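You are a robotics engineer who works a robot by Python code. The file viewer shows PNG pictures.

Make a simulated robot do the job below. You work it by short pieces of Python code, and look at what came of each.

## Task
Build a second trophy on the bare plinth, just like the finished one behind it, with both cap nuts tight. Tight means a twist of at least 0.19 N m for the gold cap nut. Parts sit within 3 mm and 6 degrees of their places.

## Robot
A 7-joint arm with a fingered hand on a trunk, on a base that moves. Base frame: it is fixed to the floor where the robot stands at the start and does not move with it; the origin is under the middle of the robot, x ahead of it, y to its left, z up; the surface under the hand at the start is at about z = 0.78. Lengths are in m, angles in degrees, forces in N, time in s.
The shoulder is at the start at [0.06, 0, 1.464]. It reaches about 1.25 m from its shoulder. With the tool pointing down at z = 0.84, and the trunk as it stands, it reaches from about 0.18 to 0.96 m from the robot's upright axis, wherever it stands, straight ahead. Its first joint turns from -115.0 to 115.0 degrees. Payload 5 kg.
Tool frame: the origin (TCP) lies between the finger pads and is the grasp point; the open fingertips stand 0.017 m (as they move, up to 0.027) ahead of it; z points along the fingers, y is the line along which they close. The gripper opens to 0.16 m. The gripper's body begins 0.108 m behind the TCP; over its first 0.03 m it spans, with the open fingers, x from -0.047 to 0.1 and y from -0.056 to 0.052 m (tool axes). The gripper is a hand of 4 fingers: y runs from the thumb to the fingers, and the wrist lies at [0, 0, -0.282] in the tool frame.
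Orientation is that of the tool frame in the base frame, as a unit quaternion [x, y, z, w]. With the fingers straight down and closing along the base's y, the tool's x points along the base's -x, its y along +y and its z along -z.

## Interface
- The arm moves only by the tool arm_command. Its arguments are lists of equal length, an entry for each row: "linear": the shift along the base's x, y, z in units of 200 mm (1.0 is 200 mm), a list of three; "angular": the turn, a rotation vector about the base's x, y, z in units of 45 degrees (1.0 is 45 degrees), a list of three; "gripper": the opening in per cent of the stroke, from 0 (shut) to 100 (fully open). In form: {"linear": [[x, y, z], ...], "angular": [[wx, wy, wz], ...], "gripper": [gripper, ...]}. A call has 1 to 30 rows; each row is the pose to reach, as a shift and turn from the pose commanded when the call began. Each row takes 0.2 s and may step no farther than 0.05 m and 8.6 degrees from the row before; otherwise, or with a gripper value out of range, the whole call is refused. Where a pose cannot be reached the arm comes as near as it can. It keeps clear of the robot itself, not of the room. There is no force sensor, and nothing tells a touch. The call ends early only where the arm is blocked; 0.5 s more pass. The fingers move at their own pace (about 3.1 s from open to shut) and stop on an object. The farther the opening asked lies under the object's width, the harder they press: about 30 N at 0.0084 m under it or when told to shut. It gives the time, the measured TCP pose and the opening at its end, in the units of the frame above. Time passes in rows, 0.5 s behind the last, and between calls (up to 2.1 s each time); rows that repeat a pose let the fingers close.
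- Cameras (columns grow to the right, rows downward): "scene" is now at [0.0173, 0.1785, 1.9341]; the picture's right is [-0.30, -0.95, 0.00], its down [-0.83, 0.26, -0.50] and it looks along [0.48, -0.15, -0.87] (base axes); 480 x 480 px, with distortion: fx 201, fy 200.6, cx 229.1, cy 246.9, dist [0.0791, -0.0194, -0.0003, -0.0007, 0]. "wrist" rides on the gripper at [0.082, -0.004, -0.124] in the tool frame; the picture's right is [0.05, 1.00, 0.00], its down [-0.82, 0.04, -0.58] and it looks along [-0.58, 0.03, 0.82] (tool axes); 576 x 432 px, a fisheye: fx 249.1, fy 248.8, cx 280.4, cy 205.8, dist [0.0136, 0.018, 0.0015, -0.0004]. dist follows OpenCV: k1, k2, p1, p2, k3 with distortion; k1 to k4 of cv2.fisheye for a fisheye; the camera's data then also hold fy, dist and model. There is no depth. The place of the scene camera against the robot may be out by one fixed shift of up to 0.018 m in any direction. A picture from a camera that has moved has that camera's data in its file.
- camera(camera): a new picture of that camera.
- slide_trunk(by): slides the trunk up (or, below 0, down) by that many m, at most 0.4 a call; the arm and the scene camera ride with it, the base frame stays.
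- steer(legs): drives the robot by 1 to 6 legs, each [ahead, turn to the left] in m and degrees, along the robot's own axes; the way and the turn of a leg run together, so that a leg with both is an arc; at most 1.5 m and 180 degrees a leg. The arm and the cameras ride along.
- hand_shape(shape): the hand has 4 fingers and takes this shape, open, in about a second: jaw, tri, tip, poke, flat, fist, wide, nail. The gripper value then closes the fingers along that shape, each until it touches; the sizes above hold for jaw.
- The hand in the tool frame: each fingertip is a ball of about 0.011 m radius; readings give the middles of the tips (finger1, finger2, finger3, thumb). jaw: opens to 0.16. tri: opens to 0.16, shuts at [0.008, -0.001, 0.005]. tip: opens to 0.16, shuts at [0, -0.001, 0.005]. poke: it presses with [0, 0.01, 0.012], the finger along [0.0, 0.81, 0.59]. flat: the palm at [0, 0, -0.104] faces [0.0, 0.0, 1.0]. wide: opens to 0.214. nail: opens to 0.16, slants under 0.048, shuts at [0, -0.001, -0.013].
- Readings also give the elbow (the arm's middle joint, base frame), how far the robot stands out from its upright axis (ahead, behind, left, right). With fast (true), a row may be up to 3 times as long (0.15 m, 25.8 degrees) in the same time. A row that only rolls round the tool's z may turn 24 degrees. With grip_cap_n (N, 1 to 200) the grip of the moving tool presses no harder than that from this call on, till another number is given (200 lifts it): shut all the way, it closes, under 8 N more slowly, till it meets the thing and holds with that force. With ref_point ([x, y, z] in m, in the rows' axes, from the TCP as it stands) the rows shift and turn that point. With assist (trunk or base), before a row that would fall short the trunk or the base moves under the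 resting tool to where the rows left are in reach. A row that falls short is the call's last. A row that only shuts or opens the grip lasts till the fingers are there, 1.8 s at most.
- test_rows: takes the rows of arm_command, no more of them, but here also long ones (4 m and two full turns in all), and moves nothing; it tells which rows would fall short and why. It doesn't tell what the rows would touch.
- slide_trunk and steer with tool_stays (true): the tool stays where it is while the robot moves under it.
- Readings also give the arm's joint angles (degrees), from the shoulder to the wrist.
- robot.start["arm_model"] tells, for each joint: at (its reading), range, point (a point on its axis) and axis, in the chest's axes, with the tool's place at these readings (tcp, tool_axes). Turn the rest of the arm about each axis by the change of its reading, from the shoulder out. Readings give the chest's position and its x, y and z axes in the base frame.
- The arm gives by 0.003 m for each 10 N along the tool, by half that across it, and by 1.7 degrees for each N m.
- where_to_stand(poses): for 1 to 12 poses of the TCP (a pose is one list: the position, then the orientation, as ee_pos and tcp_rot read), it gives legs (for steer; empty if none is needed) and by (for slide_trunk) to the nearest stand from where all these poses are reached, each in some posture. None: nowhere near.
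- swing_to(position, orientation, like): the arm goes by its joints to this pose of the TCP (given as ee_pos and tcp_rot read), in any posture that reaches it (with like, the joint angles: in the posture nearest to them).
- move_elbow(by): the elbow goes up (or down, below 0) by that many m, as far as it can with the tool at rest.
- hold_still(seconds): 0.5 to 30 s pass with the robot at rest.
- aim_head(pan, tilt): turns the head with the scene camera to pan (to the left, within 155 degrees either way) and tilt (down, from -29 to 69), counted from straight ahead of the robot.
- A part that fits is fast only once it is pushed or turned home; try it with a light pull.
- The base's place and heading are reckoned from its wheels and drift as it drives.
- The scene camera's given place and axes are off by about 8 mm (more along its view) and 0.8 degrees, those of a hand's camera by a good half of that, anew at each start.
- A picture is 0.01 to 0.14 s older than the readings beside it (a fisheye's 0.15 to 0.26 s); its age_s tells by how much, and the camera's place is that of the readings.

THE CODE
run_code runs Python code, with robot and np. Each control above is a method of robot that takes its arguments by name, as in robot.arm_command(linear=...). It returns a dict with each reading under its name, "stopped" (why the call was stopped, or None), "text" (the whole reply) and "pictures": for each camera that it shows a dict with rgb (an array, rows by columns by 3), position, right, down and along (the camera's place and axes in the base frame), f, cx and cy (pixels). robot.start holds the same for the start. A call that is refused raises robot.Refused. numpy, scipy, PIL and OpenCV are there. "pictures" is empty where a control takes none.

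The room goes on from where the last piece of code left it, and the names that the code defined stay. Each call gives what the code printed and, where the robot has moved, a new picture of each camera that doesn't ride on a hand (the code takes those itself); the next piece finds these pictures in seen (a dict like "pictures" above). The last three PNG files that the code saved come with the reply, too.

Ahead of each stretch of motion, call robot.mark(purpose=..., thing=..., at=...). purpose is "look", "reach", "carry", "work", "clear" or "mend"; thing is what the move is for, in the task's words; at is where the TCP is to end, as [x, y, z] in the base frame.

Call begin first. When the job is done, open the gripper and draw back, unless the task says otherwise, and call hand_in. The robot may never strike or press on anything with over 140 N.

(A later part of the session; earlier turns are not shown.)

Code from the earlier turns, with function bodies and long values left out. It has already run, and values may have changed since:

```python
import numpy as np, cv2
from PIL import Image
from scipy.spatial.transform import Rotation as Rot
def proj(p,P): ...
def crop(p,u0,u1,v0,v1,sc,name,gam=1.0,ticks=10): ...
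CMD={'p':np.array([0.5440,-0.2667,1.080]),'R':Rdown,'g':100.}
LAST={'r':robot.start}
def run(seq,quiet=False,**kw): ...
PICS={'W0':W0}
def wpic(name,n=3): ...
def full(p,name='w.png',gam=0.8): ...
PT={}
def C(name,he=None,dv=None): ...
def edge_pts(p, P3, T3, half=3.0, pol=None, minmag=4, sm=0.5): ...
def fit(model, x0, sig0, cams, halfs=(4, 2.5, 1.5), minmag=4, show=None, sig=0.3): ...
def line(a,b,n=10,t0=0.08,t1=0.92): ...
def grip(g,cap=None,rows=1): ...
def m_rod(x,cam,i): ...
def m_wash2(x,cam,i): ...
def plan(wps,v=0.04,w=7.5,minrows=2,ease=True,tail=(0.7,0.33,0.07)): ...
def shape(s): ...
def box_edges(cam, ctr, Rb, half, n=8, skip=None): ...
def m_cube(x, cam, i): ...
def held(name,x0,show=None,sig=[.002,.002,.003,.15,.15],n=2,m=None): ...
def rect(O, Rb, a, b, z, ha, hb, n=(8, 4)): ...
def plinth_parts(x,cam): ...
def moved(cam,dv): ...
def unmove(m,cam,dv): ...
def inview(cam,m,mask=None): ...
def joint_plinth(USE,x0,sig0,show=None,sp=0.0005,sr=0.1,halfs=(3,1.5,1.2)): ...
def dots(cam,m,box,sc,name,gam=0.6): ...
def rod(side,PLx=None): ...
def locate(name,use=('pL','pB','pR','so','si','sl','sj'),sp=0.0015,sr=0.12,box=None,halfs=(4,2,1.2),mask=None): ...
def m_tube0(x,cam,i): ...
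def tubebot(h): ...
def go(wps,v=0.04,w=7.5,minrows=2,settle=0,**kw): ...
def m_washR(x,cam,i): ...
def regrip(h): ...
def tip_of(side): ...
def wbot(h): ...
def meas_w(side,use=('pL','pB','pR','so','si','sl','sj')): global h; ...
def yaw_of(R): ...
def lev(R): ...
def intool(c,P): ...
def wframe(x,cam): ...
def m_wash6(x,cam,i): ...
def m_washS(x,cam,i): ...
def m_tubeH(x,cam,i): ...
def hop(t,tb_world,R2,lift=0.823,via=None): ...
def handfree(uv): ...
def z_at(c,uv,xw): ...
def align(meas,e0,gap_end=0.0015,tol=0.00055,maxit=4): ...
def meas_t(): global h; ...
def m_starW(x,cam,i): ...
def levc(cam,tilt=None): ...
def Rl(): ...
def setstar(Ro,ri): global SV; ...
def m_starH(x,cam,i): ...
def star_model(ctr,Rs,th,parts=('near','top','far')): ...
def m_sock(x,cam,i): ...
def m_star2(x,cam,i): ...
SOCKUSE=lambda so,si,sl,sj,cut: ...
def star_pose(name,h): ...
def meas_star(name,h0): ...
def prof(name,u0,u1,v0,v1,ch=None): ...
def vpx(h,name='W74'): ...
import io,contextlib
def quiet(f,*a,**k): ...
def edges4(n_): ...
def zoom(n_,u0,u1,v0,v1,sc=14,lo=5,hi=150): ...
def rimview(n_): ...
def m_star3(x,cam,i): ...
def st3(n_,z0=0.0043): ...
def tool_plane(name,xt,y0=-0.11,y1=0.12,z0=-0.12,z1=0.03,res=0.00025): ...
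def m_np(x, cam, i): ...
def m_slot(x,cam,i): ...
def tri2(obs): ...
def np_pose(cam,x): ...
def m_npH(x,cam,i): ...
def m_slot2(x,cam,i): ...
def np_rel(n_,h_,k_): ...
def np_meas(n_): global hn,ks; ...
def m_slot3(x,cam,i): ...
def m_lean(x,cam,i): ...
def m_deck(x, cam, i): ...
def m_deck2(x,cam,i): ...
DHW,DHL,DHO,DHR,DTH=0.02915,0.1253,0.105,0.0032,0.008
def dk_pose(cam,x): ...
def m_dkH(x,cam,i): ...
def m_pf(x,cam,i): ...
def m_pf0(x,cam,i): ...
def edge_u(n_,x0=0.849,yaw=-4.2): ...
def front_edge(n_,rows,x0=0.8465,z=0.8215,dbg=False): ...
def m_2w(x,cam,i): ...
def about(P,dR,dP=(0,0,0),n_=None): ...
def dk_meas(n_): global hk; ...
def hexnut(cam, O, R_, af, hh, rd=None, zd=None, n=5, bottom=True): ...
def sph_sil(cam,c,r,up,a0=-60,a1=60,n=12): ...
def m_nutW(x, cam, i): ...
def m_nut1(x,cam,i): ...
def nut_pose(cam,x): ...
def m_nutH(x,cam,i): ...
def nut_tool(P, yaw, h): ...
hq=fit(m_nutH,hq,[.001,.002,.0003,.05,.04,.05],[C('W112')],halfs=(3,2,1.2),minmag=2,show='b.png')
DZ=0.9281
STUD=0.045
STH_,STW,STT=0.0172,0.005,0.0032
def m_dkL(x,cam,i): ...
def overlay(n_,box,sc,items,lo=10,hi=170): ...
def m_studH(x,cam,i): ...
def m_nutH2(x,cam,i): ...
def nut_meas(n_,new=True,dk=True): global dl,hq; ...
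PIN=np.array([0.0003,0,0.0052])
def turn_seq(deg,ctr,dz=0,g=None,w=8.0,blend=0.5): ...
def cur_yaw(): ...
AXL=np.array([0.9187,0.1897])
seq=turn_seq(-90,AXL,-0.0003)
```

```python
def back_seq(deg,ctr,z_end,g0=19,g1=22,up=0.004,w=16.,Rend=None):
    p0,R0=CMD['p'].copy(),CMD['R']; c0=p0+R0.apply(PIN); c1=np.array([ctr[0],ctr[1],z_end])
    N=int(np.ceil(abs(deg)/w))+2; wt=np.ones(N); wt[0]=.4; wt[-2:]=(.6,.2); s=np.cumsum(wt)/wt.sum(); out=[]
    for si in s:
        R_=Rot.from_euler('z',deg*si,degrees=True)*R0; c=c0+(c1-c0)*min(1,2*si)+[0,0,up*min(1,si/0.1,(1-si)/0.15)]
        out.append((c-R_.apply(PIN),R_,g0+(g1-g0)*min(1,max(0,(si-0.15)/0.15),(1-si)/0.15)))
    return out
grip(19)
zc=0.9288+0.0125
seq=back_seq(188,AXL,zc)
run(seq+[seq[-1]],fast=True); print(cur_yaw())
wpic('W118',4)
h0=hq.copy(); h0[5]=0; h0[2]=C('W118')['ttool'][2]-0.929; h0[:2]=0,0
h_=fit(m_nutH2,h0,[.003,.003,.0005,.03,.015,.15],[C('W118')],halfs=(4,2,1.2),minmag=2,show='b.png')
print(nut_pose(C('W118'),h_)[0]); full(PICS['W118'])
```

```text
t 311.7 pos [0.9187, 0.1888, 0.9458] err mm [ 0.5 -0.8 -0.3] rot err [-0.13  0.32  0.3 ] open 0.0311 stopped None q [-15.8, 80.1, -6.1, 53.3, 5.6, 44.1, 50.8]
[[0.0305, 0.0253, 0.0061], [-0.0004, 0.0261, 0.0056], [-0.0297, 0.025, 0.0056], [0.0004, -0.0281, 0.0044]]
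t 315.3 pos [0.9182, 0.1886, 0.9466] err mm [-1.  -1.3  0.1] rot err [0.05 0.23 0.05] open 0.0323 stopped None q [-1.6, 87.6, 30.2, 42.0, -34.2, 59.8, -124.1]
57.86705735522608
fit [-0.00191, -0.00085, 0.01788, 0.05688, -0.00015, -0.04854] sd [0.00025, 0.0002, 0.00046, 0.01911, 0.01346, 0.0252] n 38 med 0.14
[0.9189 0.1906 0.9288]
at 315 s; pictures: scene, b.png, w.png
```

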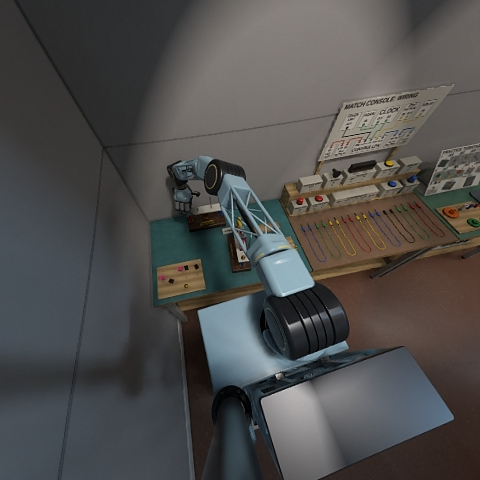

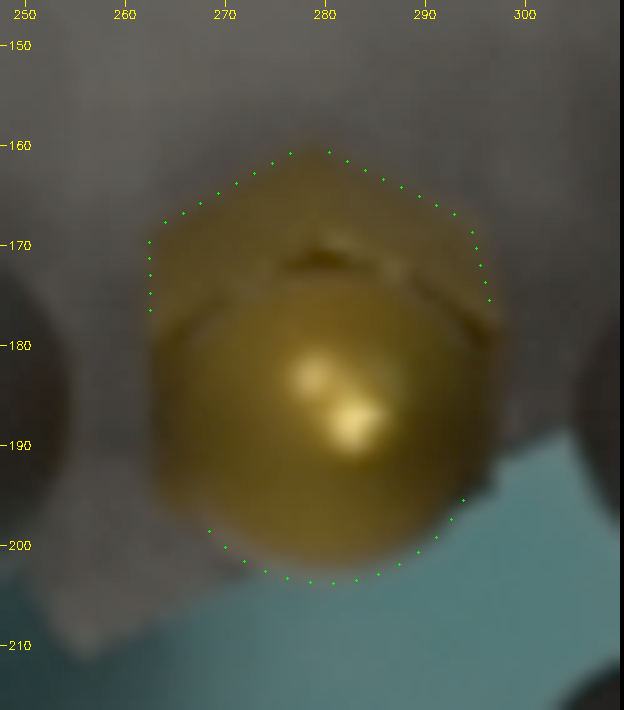

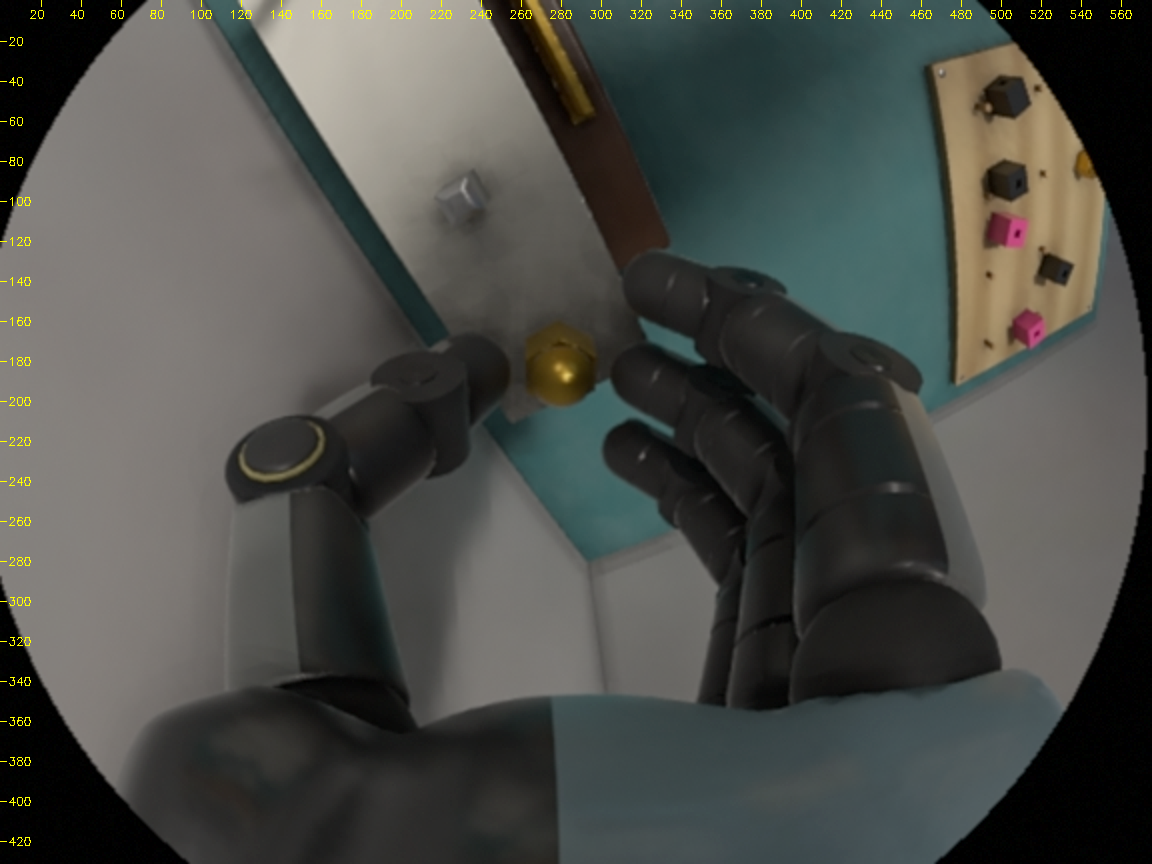

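```python
go([(CMD['p']+[0.0003,0.0010,-0.0005],None,17)],v=0.002,ease=False,minrows=1,quiet=True)
grip(8,30,rows=2)
e,O,R_=nut_meas('W119',dk=False)
AXL=np.array([0.9187,0.1899])
seq=turn_seq(-90,AXL,-0.0005)
run(seq+[seq[-1]]); print(cur_yaw())
hq[5]=-0.15
e,O,R_=nut_meas('W120',dk=False); full(PICS['W120'])
```

```text
t 317.3 pos [0.9218, 0.1877, 0.9455] err mm [ 2.3 -3.2 -0.5] rot err [ 0.    0.08 -0.  ] open 0.018 stopped None q [-1.7, 87.8, 30.2, 41.5, -34.1, 59.9, -124.2]
[[0.0303, 0.0088, 0.0012], [-0.0004, 0.0216, 0.0056], [-0.0303, 0.0089, 0.0025], [-0.0004, -0.0182, 0.0024]]
fit [-0.0018, 0.00104, 0.01802, 0.08637, -0.01345, -0.09706] sd [0.00021, 0.00025, 0.00029, 0.02456, 0.01181, 0.03008] n 38 med 0.26
nut [0.9197 0.1908 0.9276] up [-0.019   0.0165  0.9997] rod-nut [-1.41 -0.66 10.37] [[0.0303, 0.0088, 0.0012], [-0.0004, 0.0216, 0.0056], [-0.0303, 0.0089, 0.0025], [-0.0004, -0.0182, 0.0024]]
t 320.5 pos [0.9179, 0.1876, 0.9474] err mm [-1.  -1.8  1.9] rot err [-0.1   0.15  0.05] open 0.0153 stopped None q [-4.2, 81.7, 16.7, 51.1, -17.9, 48.1, -39.2]
-32.13294264477389
fit [-0.00117, 0.0005, 0.0179, 0.0694, 0.0087, -0.13317] sd [0.00022, 0.00026, 0.00029, 0.02572, 0.01364, 0.02924] n 36 med 0.44
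nut [0.9197 0.1889 0.9287] up [ 0.0292 -0.0028  0.9996] rod-nut [-1.46  1.19  9.34] [[0.0302, 0.0129, 0.0055], [0.0003, 0.0215, 0.007], [-0.0302, 0.0126, 0.0053], [0.0002, -0.0191, 0.0037]]
at 320 s; pictures: scene, b.png, w.png
```

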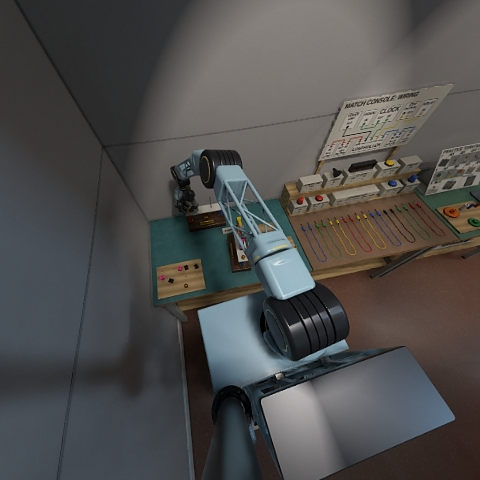

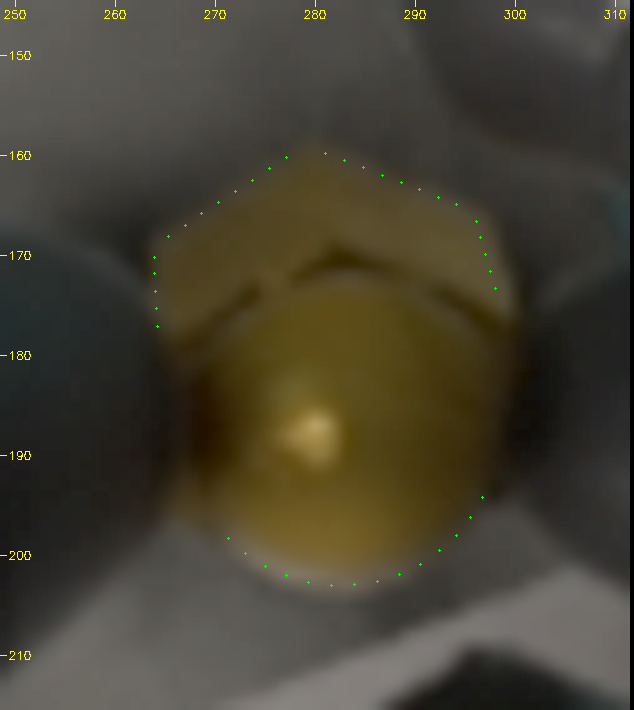

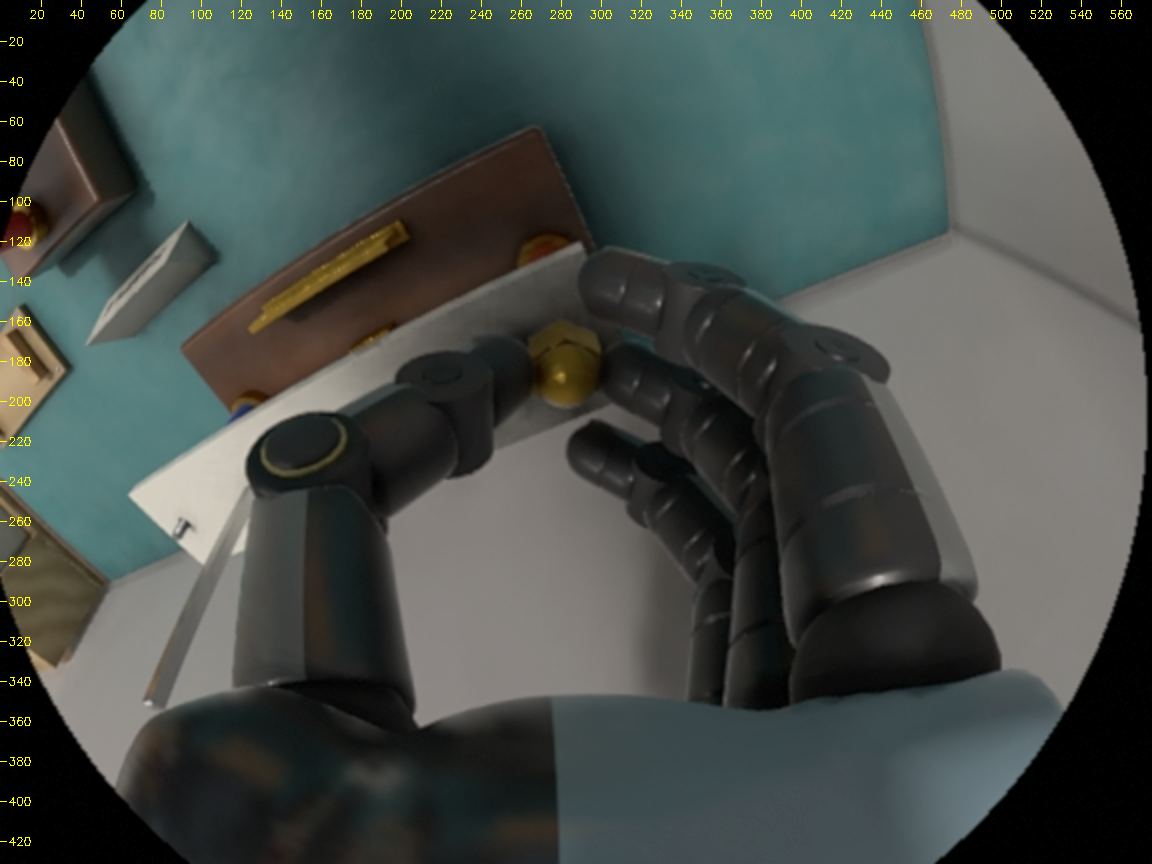

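```python
seq=turn_seq(-98,AXL,0)
run(seq+[seq[-1]]); print(cur_yaw())
e,O,R_=nut_meas('W121',dk=False); full(PICS['W121'])
```

```text
t 324.1 pos [0.9167, 0.189, 0.9452] err mm [-1.5 -0.8 -0.3] rot err [ 0.4  0.3 -0.2] open 0.0159 stopped None q [-15.7, 79.7, -6.1, 53.7, 6.2, 44.1, 50.6]
-130.1329426447739
fit [-0.00106, 3e-05, 0.01778, 0.03975, 0.00509, -0.12442] sd [0.00019, 0.00024, 0.00029, 0.02321, 0.01185, 0.02597] n 38 med 0.17
nut [0.9175 0.1881 0.9277] up [-0.0262 -0.0109  0.9996] rod-nut [ 0.71  1.99 10.35] [[0.0301, 0.0144, 0.0052], [0.0002, 0.0208, 0.0064], [-0.0302, 0.0135, 0.0053], [-0.0004, -0.021, 0.0041]]
at 324 s; pictures: scene, b.png, w.png
```

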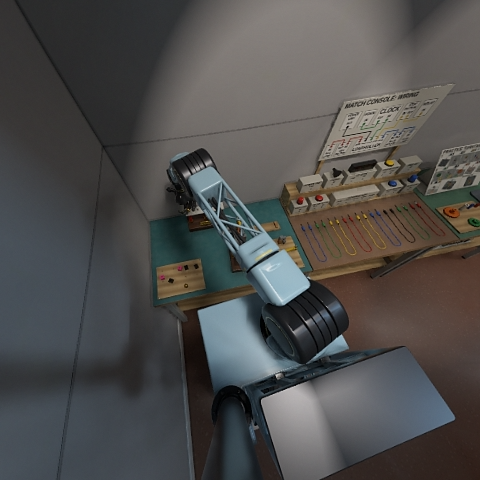

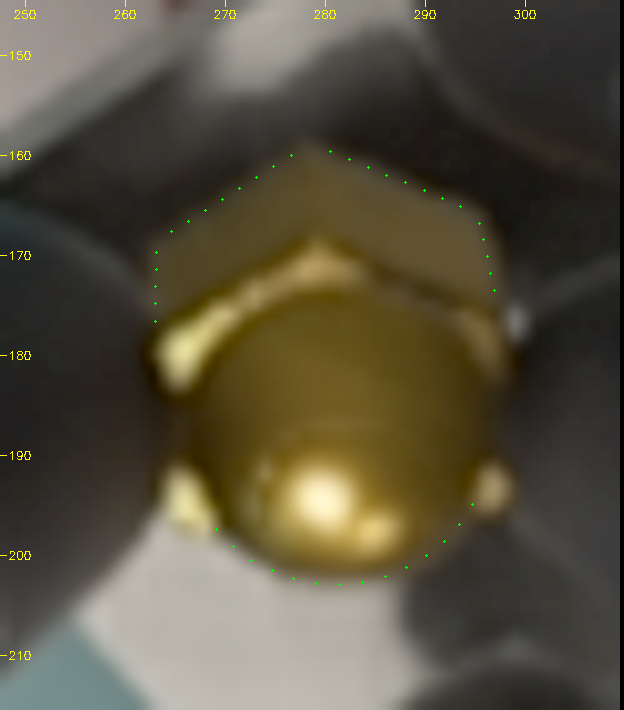

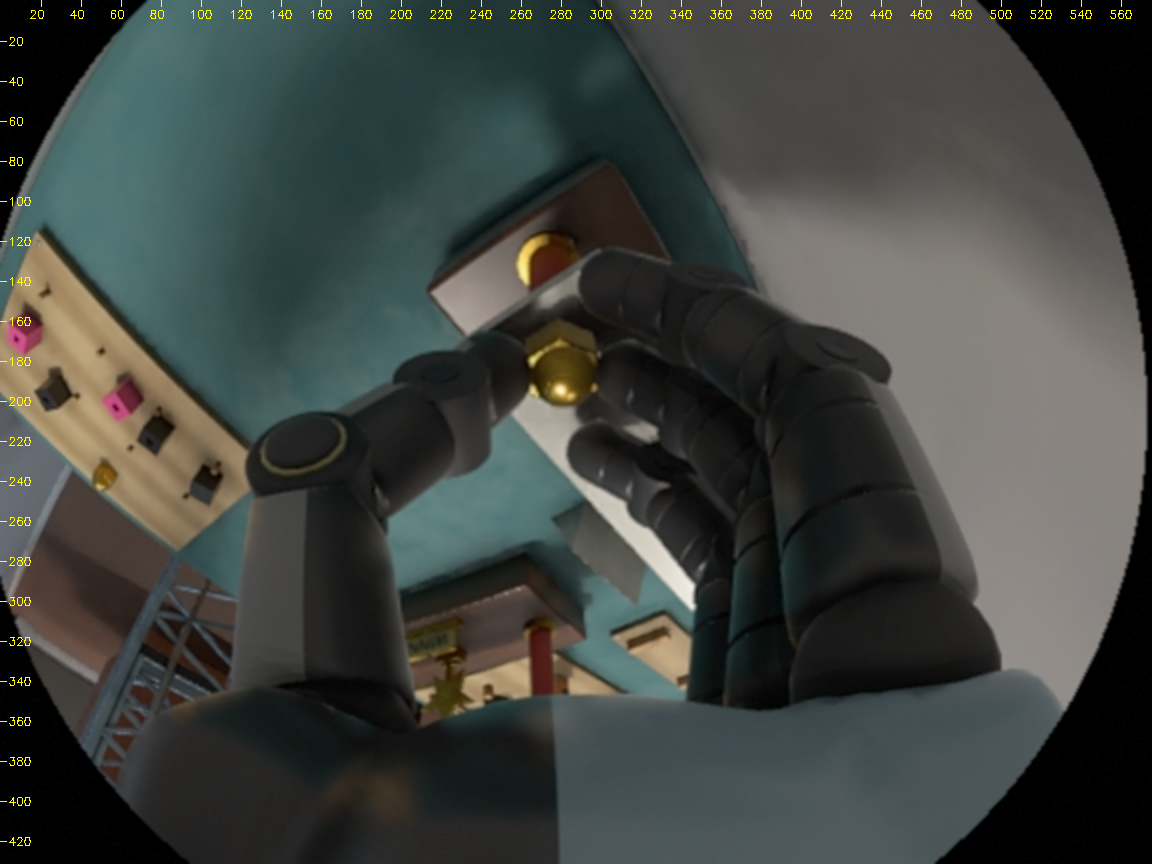

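```python
def m_plend(x,cam,i):
    Rb=Rot.from_euler('z',x[2],degrees=True); O=np.array([x[0],x[1],0.8205]); V=lambda a,b:O+Rb.apply([a,b,0])   # origin under left rod
    return [line(V(x[3],x[5]),V(x[4],x[5]),12,.05,.95),line(V(x[3],x[5]),V(x[3],x[5]-0.03),6),line(V(x[4],x[5]),V(x[4],x[5]-0.045),6)]
ims=[]
for n_ in ('W117','W121'):
    c=C(n_); print(n_,c['ttool'],c['Rtool'].as_euler('ZYX',degrees=True))
    P=np.array([PT[k] for k in ('lt_sbr','sp_rf','pl_fl','pl_bl')]+[[0.5691,0.4424,0.8139],[0.4782,0.3154,0.81],[0.6475,0.466,0.7908]])
    im=crop(PICS[n_],0,400,60,360,3,None,0.7,ticks=50)
    for q in proj(c,P): cv2.circle(im,tuple(np.round((q-[0,60]+.5)*3).astype(int).tolist()),3,(0,255,0),-1)
    Image.fromarray(im).save('a.png' if n_=='W117' else 'b.png')
```

```text
W117 [0.9172 0.1896 0.9469] [ 49.9858  -1.1339 176.7815]
W121 [0.9172 0.1893 0.9454] [ 49.8471  -1.2975 176.9633]
at 324 s; pictures: a.png, b.png
```

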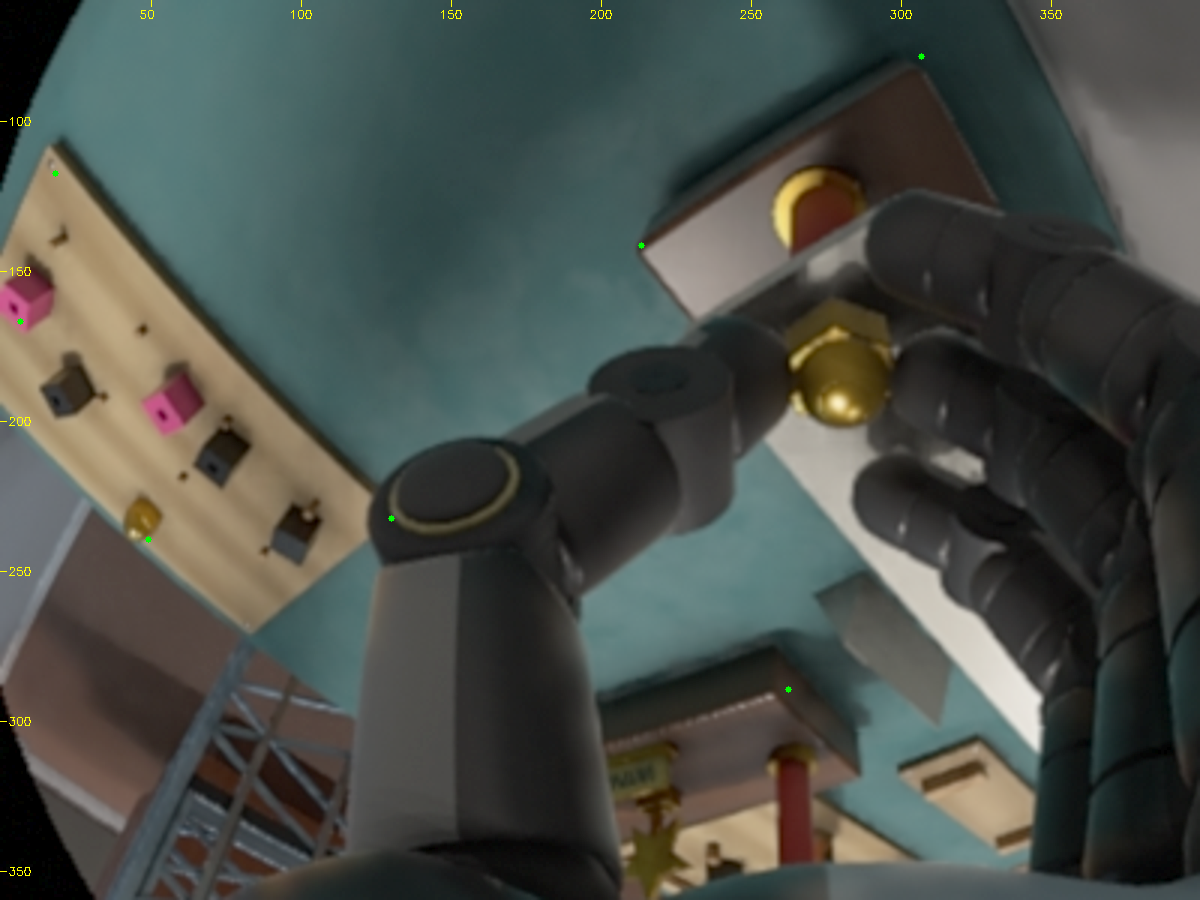

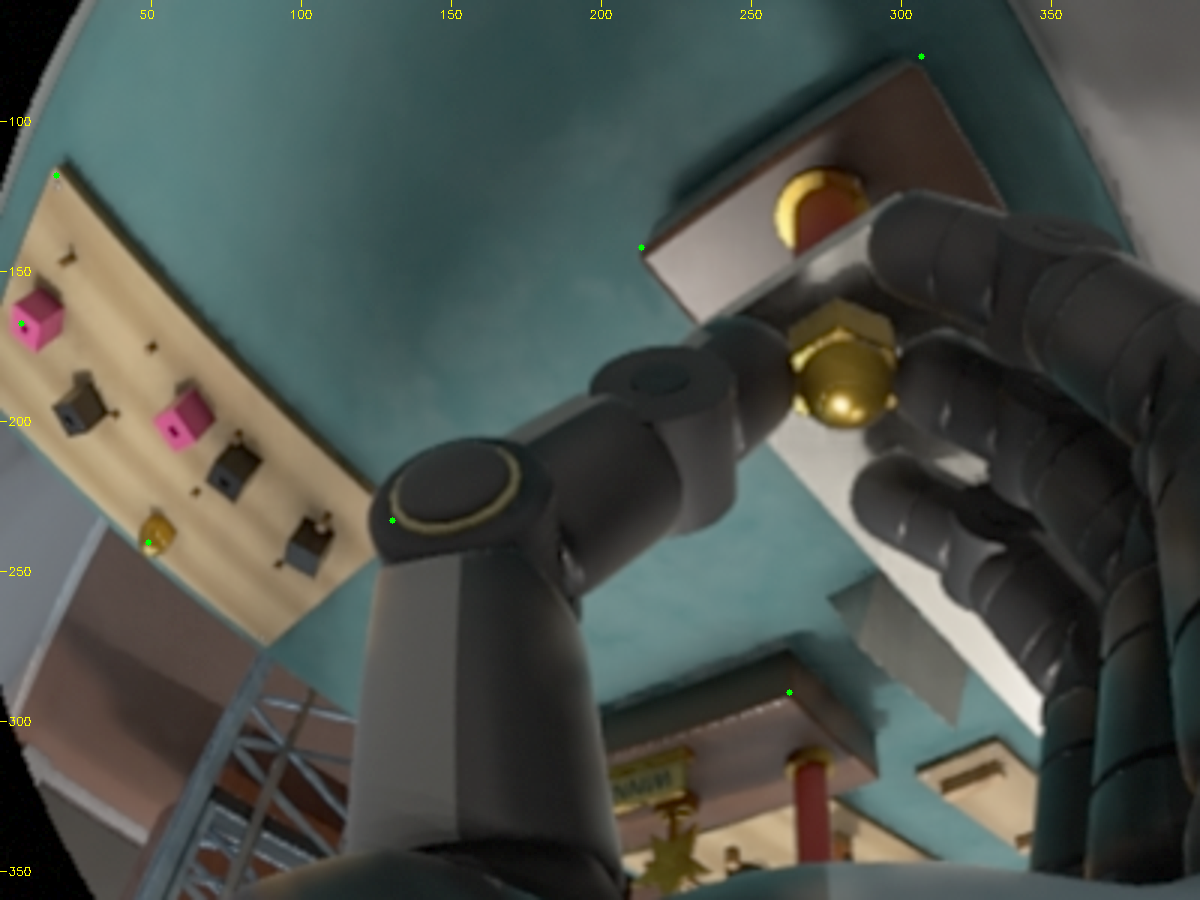

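```python
def stroke_back(deg,AX,zc,name):
    grip(19)
    seq=back_seq(deg,AX,zc); run(seq,fast=True); 
    wpic(name,3); h0=hq.copy(); h0[5]=0; h0[2]=0.0178; h0[:2]=0,0
    h_=fit(m_nutH2,h0,[.003,.003,.0005,.03,.015,.15],[C(name)],halfs=(4,2,1.2),minmag=2,show='a.png'); print(cur_yaw(),nut_pose(C(name),h_)[0]); return h_
AXL=np.array([0.9189,0.1903])
h_=stroke_back(188,AXL,0.9277+0.0127,'W122')
grip(8,12,rows=2)
seq=turn_seq(-95,AXL,-0.0003)
run(seq+[seq[-1]],grip_cap_n=25); print(cur_yaw())
e,O,R_=nut_meas('W123',dk=False); full(PICS['W123'])
```

```text
t 325.7 pos [0.9176, 0.1889, 0.9456] err mm [-0.6 -0.9  0.1] rot err [ 0.14  0.31 -0.1 ] open 0.0311 stopped None q [-15.8, 79.7, -6.2, 53.6, 6.1, 44.0, 50.6]
[[0.03, 0.0248, 0.0054], [-0.0004, 0.0251, 0.0068], [-0.0301, 0.025, 0.0061], [0.0002, -0.028, 0.0039]]
t 329.4 pos [0.9191, 0.1906, 0.9455] err mm [-0.3  0.1 -0.1] rot err [ 0.    0.08 -0.  ] open 0.0297 stopped None q [-1.6, 87.2, 29.9, 42.5, -34.1, 59.6, -123.7]
fit [-0.00254, 9e-05, 0.01804, 0.04163, -0.00665, 0.01121] sd [0.00027, 0.00021, 0.00046, 0.0202, 0.0129, 0.03261] n 35 med 0.22
57.86705735522611 [0.9193 0.1923 0.927 ]
t 330.9 pos [0.9203, 0.1882, 0.945] err mm [ 0.9 -2.3 -0.6] rot err [ 0.06 -0.02 -0.11] open 0.0175 stopped None q [-1.6, 87.2, 29.9, 42.4, -34.0, 59.6, -123.7]
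[[0.0299, 0.0141, 0.004], [0.0004, 0.0212, 0.0074], [-0.0301, 0.0124, 0.0057], [0.0002, -0.0212, 0.0047]]
t 334.0 pos [0.9182, 0.188, 0.945] err mm [-0.8 -1.8 -0.3] rot err [-0.22  0.13 -0.24] open 0.0155 stopped None q [-4.7, 81.8, 15.9, 51.3, -17.4, 47.2, -34.0]
-37.13294264477389
fit [-0.00136, 0.00014, 0.01764, 0.04388, 0.00684, -0.10382] sd [0.00019, 0.00027, 0.00029, 0.02806, 0.01404, 0.02596] n 39 med 0.62
nut [0.9198 0.189  0.9272] up [ 0.0134 -0.0247  0.9996] rod-nut [-1.58  1.14 10.75] [[0.0299, 0.0141, 0.004], [0.0004, 0.0212, 0.0074], [-0.0306, 0.0122, 0.0048], [0.0002, -0.0212, 0.0047]]
at 334 s; pictures: scene, a.png, b.png, w.png
```

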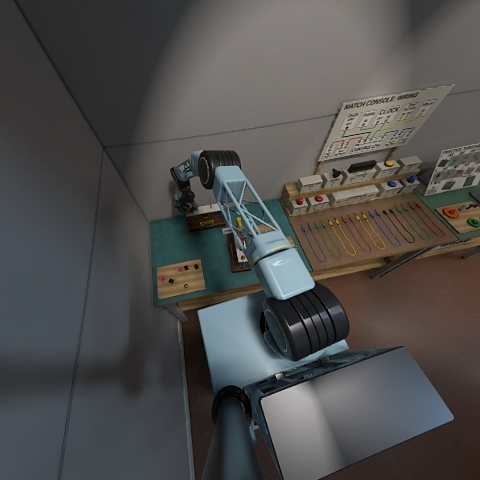

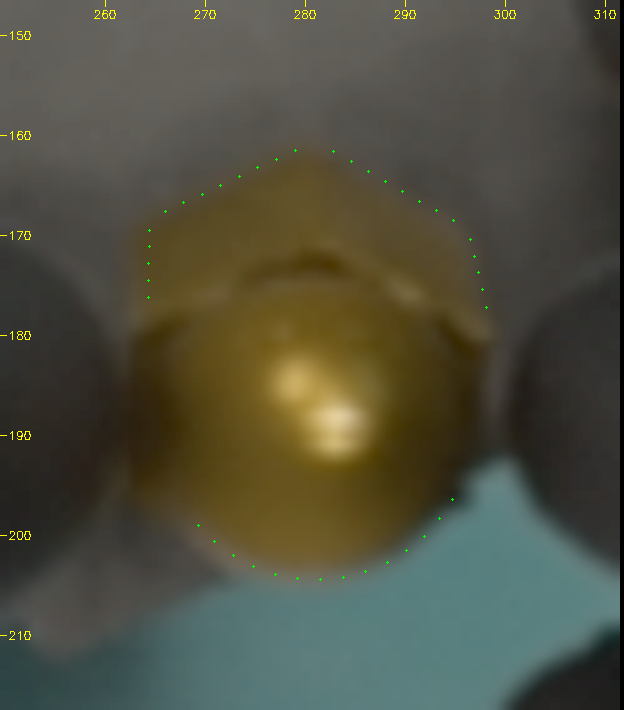

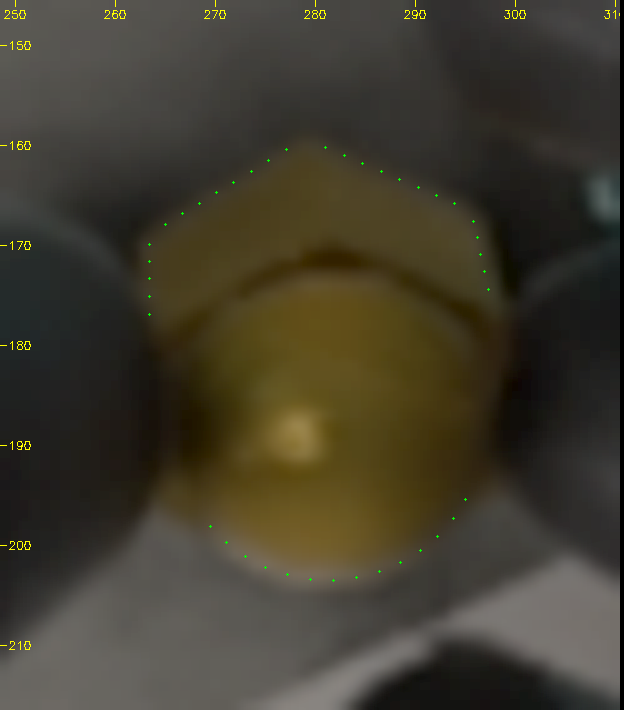

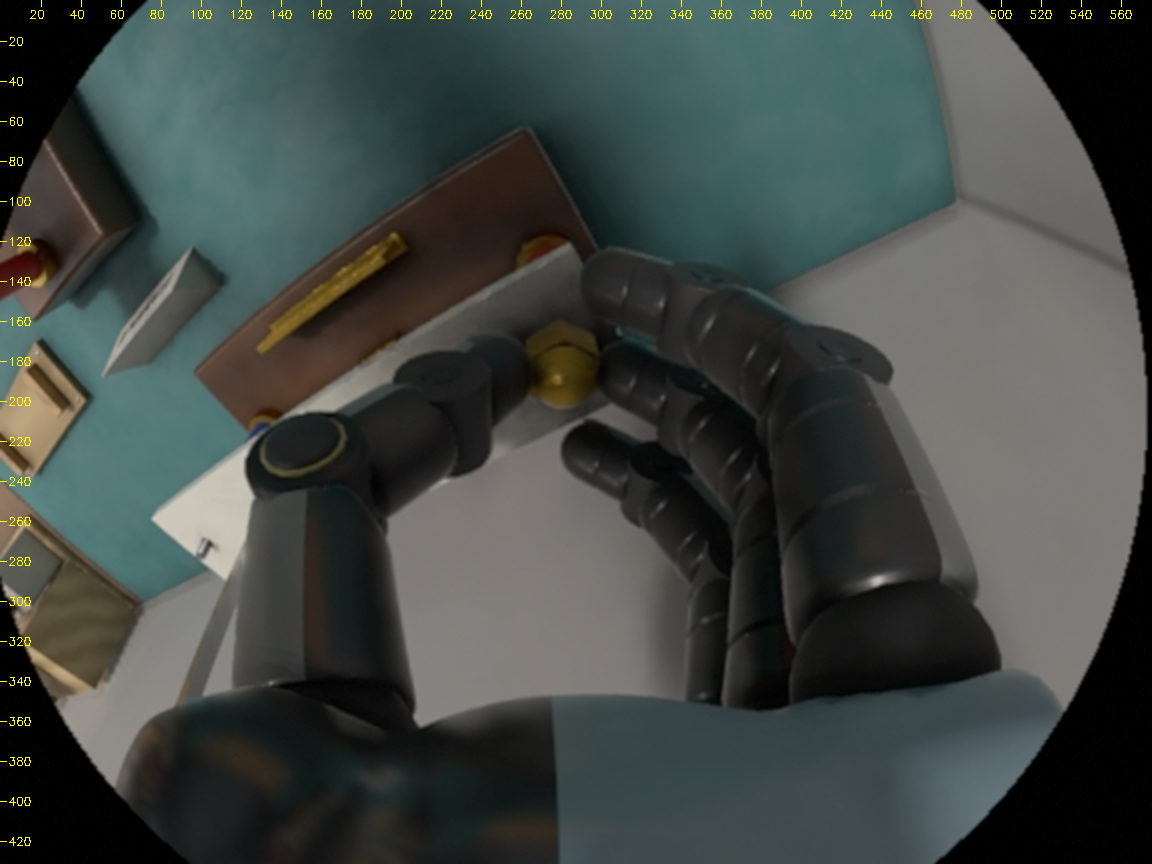

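```python
def m_dkL2(x,cam,i):
    O=np.array([x[0],x[1],DZ]); Rb=Rot.from_euler('z',x[2],degrees=True); V=lambda a,b,z=0:O+Rb.apply([a,b-DHO,z]); hw=x[3]
    return [line(V(hw,0.02),V(hw,0.095),14,.05,.95),line(V(-hw,0.0),V(-hw,0.07),12,.05,.95)]+rect(V(0,STUD),Rb,0,0,STH_,0.0029,0.0029,(4,4))
def nut_height(n_,yaw0=0):
    cam=C(n_)
    d_=quiet(fit,m_dkL2,[0.9185,0.191,-4.1,DHW],[.003,.003,3,.0002],[cam],halfs=(5,3,1.5,1.2),minmag=1.5,show='c.png')
    h0=np.array([-0.001,0,0.0178,0.05,-0.005,yaw0])
    h_=quiet(fit,m_nutH2,h0,[.003,.003,.0001,.03,.015,.15],[cam],halfs=(4,2,1.2),minmag=2)
    O,R_=nut_pose(cam,h_); d=O-cam['position']; ax=np.array([d_[0],d_[1]-0.0006]); t=((ax-cam['position'][:2])@d[:2])/(d[:2]@d[:2]); P=cam['position']+t*d
    print(n_,'deck',np.round(d_[:3],4),'height over deck %.2f'%((P[2]-DZ)*1000),'side',np.round((P[:2]-ax)*1000,2),'nut yaw',np.round(np.degrees(h_[5]),1))
for n_ in ('W113','W114','W115','W118','W119','W122'): nut_height(n_,-0.05)
```

```text
W113 deck [ 0.9185  0.1909 -4.0277] height over deck 11.03 side [0.63 0.  ] nut yaw -5.0
W114 deck [ 0.9183  0.1911 -4.0557] height over deck 5.44 side [-0.92 -0.  ] nut yaw -4.6
W115 deck [ 0.9183  0.1908 -4.1385] height over deck 3.92 side [-0.53 -0.  ] nut yaw -4.6
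W118 deck [ 0.918   0.1913 -3.1522] height over deck 0.24 side [ 0.1  -0.04] nut yaw -8.7
W119 deck [ 0.9191  0.1894 -4.104 ] height over deck 3.64 side [-0.47  0.18] nut yaw -1.9
W122 deck [ 0.9192  0.1907 -3.9884] height over deck 2.69 side [-0.29  0.12] nut yaw -2.6
at 334 s; pictures: c.png
```

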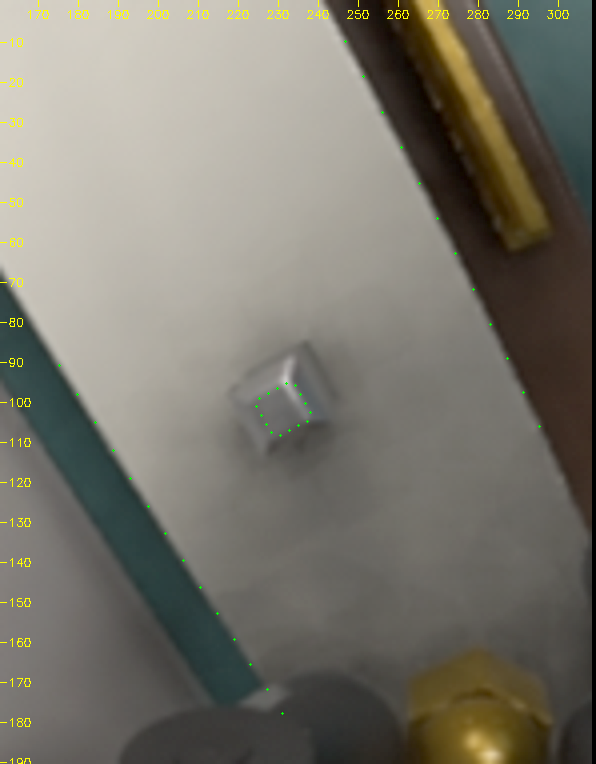

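```python
seq=turn_seq(-93,AXL,0.0025)
run(seq+[seq[-1]]*2); print(cur_yaw())
e,O,R_=nut_meas('W124',dk=False)
Image.fromarray(np.hstack([zoom(n_,205,335,70,215,5,5,200) for n_ in ('W121','W124')])).save('a.png')
print([np.round(C(n_)['ttool'],4) for n_ in ('W121','W124')])
```

```text
t 337.3 pos [0.9167, 0.1906, 0.9473] err mm [-1.7  0.4 -0.5] rot err [-0.07 -0.04 -0.11] open 0.0148 stopped None q [-15.9, 79.9, -6.1, 53.7, 5.5, 43.7, 51.4]
-130.1329426447739
fit [-0.00094, -0.00025, 0.01762, 0.04371, -0.00324, -0.10754] sd [0.00019, 0.00021, 0.00028, 0.02247, 0.01198, 0.02541] n 35 med 0.13
nut [0.9176 0.1893 0.9299] up [-0.0226 -0.0009  0.9997] rod-nut [0.64 0.87 8.13] [[0.0302, 0.0153, 0.0044], [-0.0003, 0.0205, 0.0073], [-0.0305, 0.014, 0.0059], [0.0002, -0.0212, 0.0047]]
[array([0.9172, 0.1893, 0.9454]), array([0.9174, 0.1902, 0.9475])]
at 337 s; pictures: scene, b.png, a.png
```

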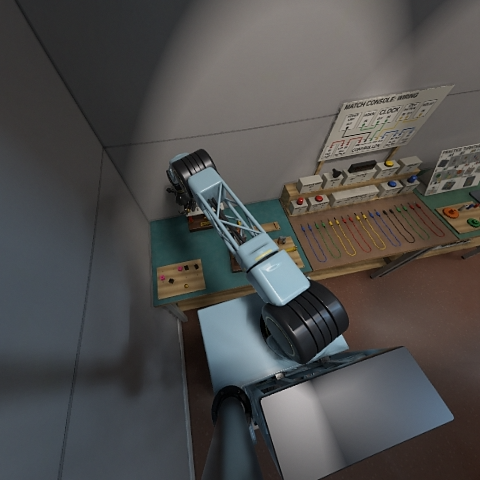

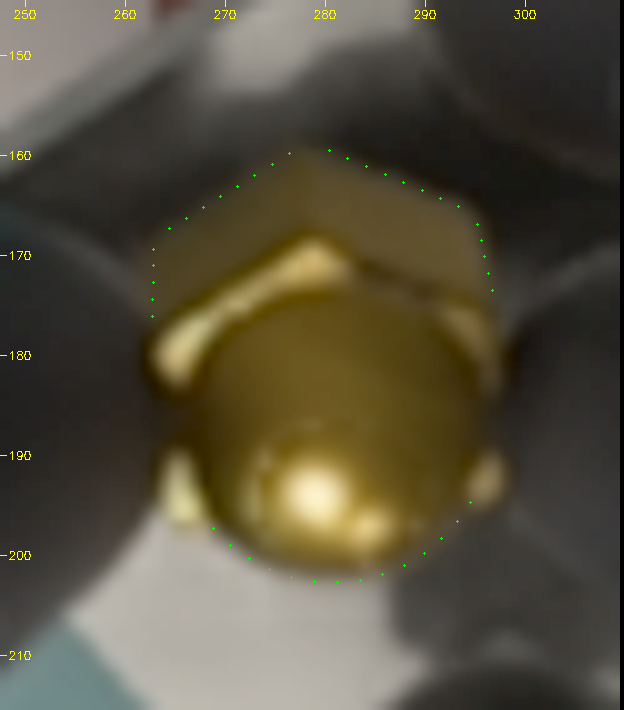

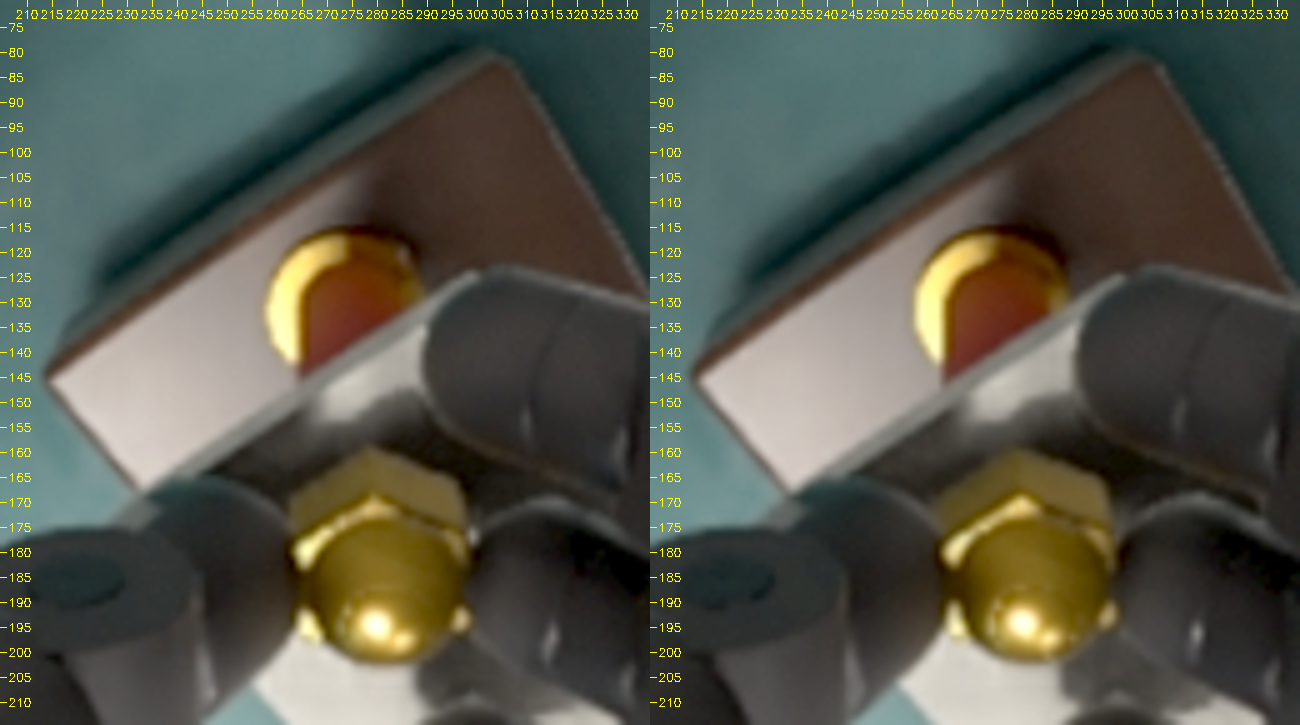

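```python
def m_dkE(x,cam,i):
    O=np.array([x[0],x[1],DZ]); Rb=Rot.from_euler('z',x[2],degrees=True); V=lambda a,b,z=0:O+Rb.apply([a,b-DHO,z]); hw=DHW
    return [line(V(-hw,DHL),V(hw,DHL),16,.12,.72),line(V(-hw,DHL,-DTH),V(hw,DHL,-DTH),16,.12,.72),line(V(-hw,0.095),V(-hw,0.0),20,.05,.95)]
def nut_height2(n_,yaw0=-0.1):
    cam=C(n_)
    d_=quiet(fit,m_dkE,[0.9175,0.189,-4.1],[.003,.003,3],[cam],halfs=(3,2,1.5,1.2),minmag=2,show='c.png')
    h0=np.array([-0.001,0,0.0178,0.05,-0.005,yaw0])
    h_=quiet(fit,m_nutH2,h0,[.003,.003,.0001,.03,.015,.15],[cam],halfs=(4,2,1.2),minmag=2)
    O,R_=nut_pose(cam,h_); d=O-cam['position']; ax=np.array([d_[0],d_[1]]); t=((ax-cam['position'][:2])@d[:2])/(d[:2]@d[:2]); P=cam['position']+t*d
    print(n_,'deck',np.round(d_[:3],4),'height over deck %.2f'%((P[2]-DZ)*1000),'side',np.round((P[:2]-ax)*1000,2),'nut yaw',np.round(np.degrees(h_[5]),1),'tcp',cam['ttool'])
for n_ in ('W117','W121','W124'): nut_height2(n_)
```

```text
W117 deck [ 0.9174  0.1891 -5.6249] height over deck 1.25 side [-0.04  0.02] nut yaw -8.5 tcp [0.9172 0.1896 0.9469]
W121 deck [ 0.9179  0.1886 -4.0821] height over deck 0.62 side [-0.03  0.02] nut yaw -6.7 tcp [0.9172 0.1893 0.9454]
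W124 deck [ 0.9169  0.1889 -4.2471] height over deck 0.40 side [ 0.35 -0.2 ] nut yaw -6.1 tcp [0.9174 0.1902 0.9475]
at 337 s; pictures: c.png
```

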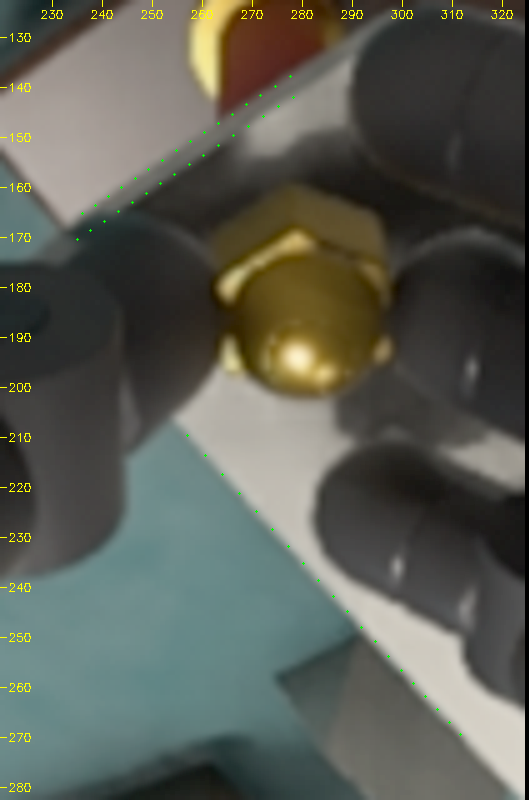

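```python
def lag(n_,g0=-0.1):
    best=None
    cam=C(n_)
    for y0 in (g0,-0.3,0.2,-0.5):
        buf=io.StringIO()
        with contextlib.redirect_stdout(buf): h_=fit(m_nutH2,np.array([-0.001,0,0.0178,0.05,-0.005,y0]),[.002,.002,.0002,.02,.015,.15],[cam],halfs=(3,2,1.2),minmag=2)
        m=m_nutH2(h_,cam,0); e_,n__,ok,mg=edge_pts(cam,np.vstack([a for a,b in m]),np.vstack([b for a,b in m]),1.2,minmag=2); dd=np.abs(((proj(cam,np.vstack([a for a,b in m]))-e_)*n__).sum(1)); sc=np.where(ok,np.minimum(dd,1),1).mean()
        if best is None or sc<best[0]: best=(sc,h_)
    h_=best[1]; print(n_,'yaw %.1f lag %.1f score %.2f'%(cur_yaw(),np.degrees(h_[5]),best[0]),np.round(h_[:3]*1000,1),LAST['r']['opening'],LAST['r']['fingertips'][1],LAST['r']['fingertips'][3]); return h_
TURNED=586
def run_stroke(parts,AX,tag,cap=15):
    global TURNED
    for i,d_ in enumerate(parts):
        seq=turn_seq(-d_,AX,-0.0002); run(seq+[seq[-1]],grip_cap_n=cap); TURNED+=d_
        n_=f'{tag}_{i}'; wpic(n_,3); h_=lag(n_)
        if abs(np.degrees(h_[5])+6)>7: print('lagging'); break
    Image.fromarray(zoom(n_,245,315,145,215,12,5,200)).save('b.png'); return h_
AXL=np.array([0.9189,0.1905])
h_=stroke_back(186,AXL,0.9277+0.0127,'W125')
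grip(8,12,rows=2)
h_=run_stroke((93,93),AXL,'L4')
```

```text
t 338.7 pos [0.918, 0.1887, 0.9481] err mm [-0.4 -1.5  0.3] rot err [-0.18 -0.09  0.04] open 0.0324 stopped None q [-15.9, 79.8, -6.1, 53.7, 5.4, 43.7, 51.2]
[[0.03, 0.0254, 0.0054], [0.0008, 0.026, 0.0059], [-0.0304, 0.025, 0.006], [-0.0004, -0.0296, 0.0041]]
t 342.4 pos [0.9188, 0.1902, 0.9459] err mm [-0.6 -0.5  0.3] rot err [ 0.25 -0.   -0.06] open 0.0325 stopped None q [-1.1, 87.1, 31.1, 42.9, -35.1, 59.6, -121.4]
fit [-0.00129, -0.0007, 0.01766, 0.03907, -0.00281, -0.05084] sd [0.00025, 0.00019, 0.00044, 0.01702, 0.01258, 0.02444] n 38 med 0.13
55.86705735522611 [0.919  0.1912 0.9286]
t 343.7 pos [0.9194, 0.1908, 0.9454] err mm [ 0.   0.1 -0.2] rot err [ 0.24  0.   -0.32] open 0.0216 stopped None q [-1.1, 87.2, 31.1, 42.7, -35.1, 59.7, -121.3]
[[0.03, 0.0159, 0.0041], [-0.0003, 0.0211, 0.0059], [-0.0303, 0.015, 0.0042], [-0.0006, -0.0213, 0.0031]]
t 346.9 pos [0.9187, 0.1885, 0.9459] err mm [-0.3 -1.5  0.5] rot err [ 0.17  0.24 -0.13] open 0.0148 stopped None q [-4.2, 81.0, 16.6, 51.9, -17.7, 47.6, -34.1]
L4_0 yaw -37.1 lag -8.0 score 0.46 [-0.5 -0.2 17.8] 0.0148 [-0.0005, 0.0215, 0.0074] [-0.0003, -0.0217, 0.0046]
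t 350.1 pos [0.9162, 0.1892, 0.9439] err mm [-2.2 -1.2 -1.3] rot err [0.29 0.26 0.16] open 0.0158 stopped None q [-15.4, 79.1, -5.4, 54.2, 5.1, 44.0, 50.9]
L4_1 yaw -130.1 lag -6.3 score 0.32 [-0.9 -0.2 17.7] 0.0158 [0.0008, 0.0196, 0.0073] [-0.0003, -0.0217, 0.0046]
at 350 s; pictures: scene, a.png, b.png
```

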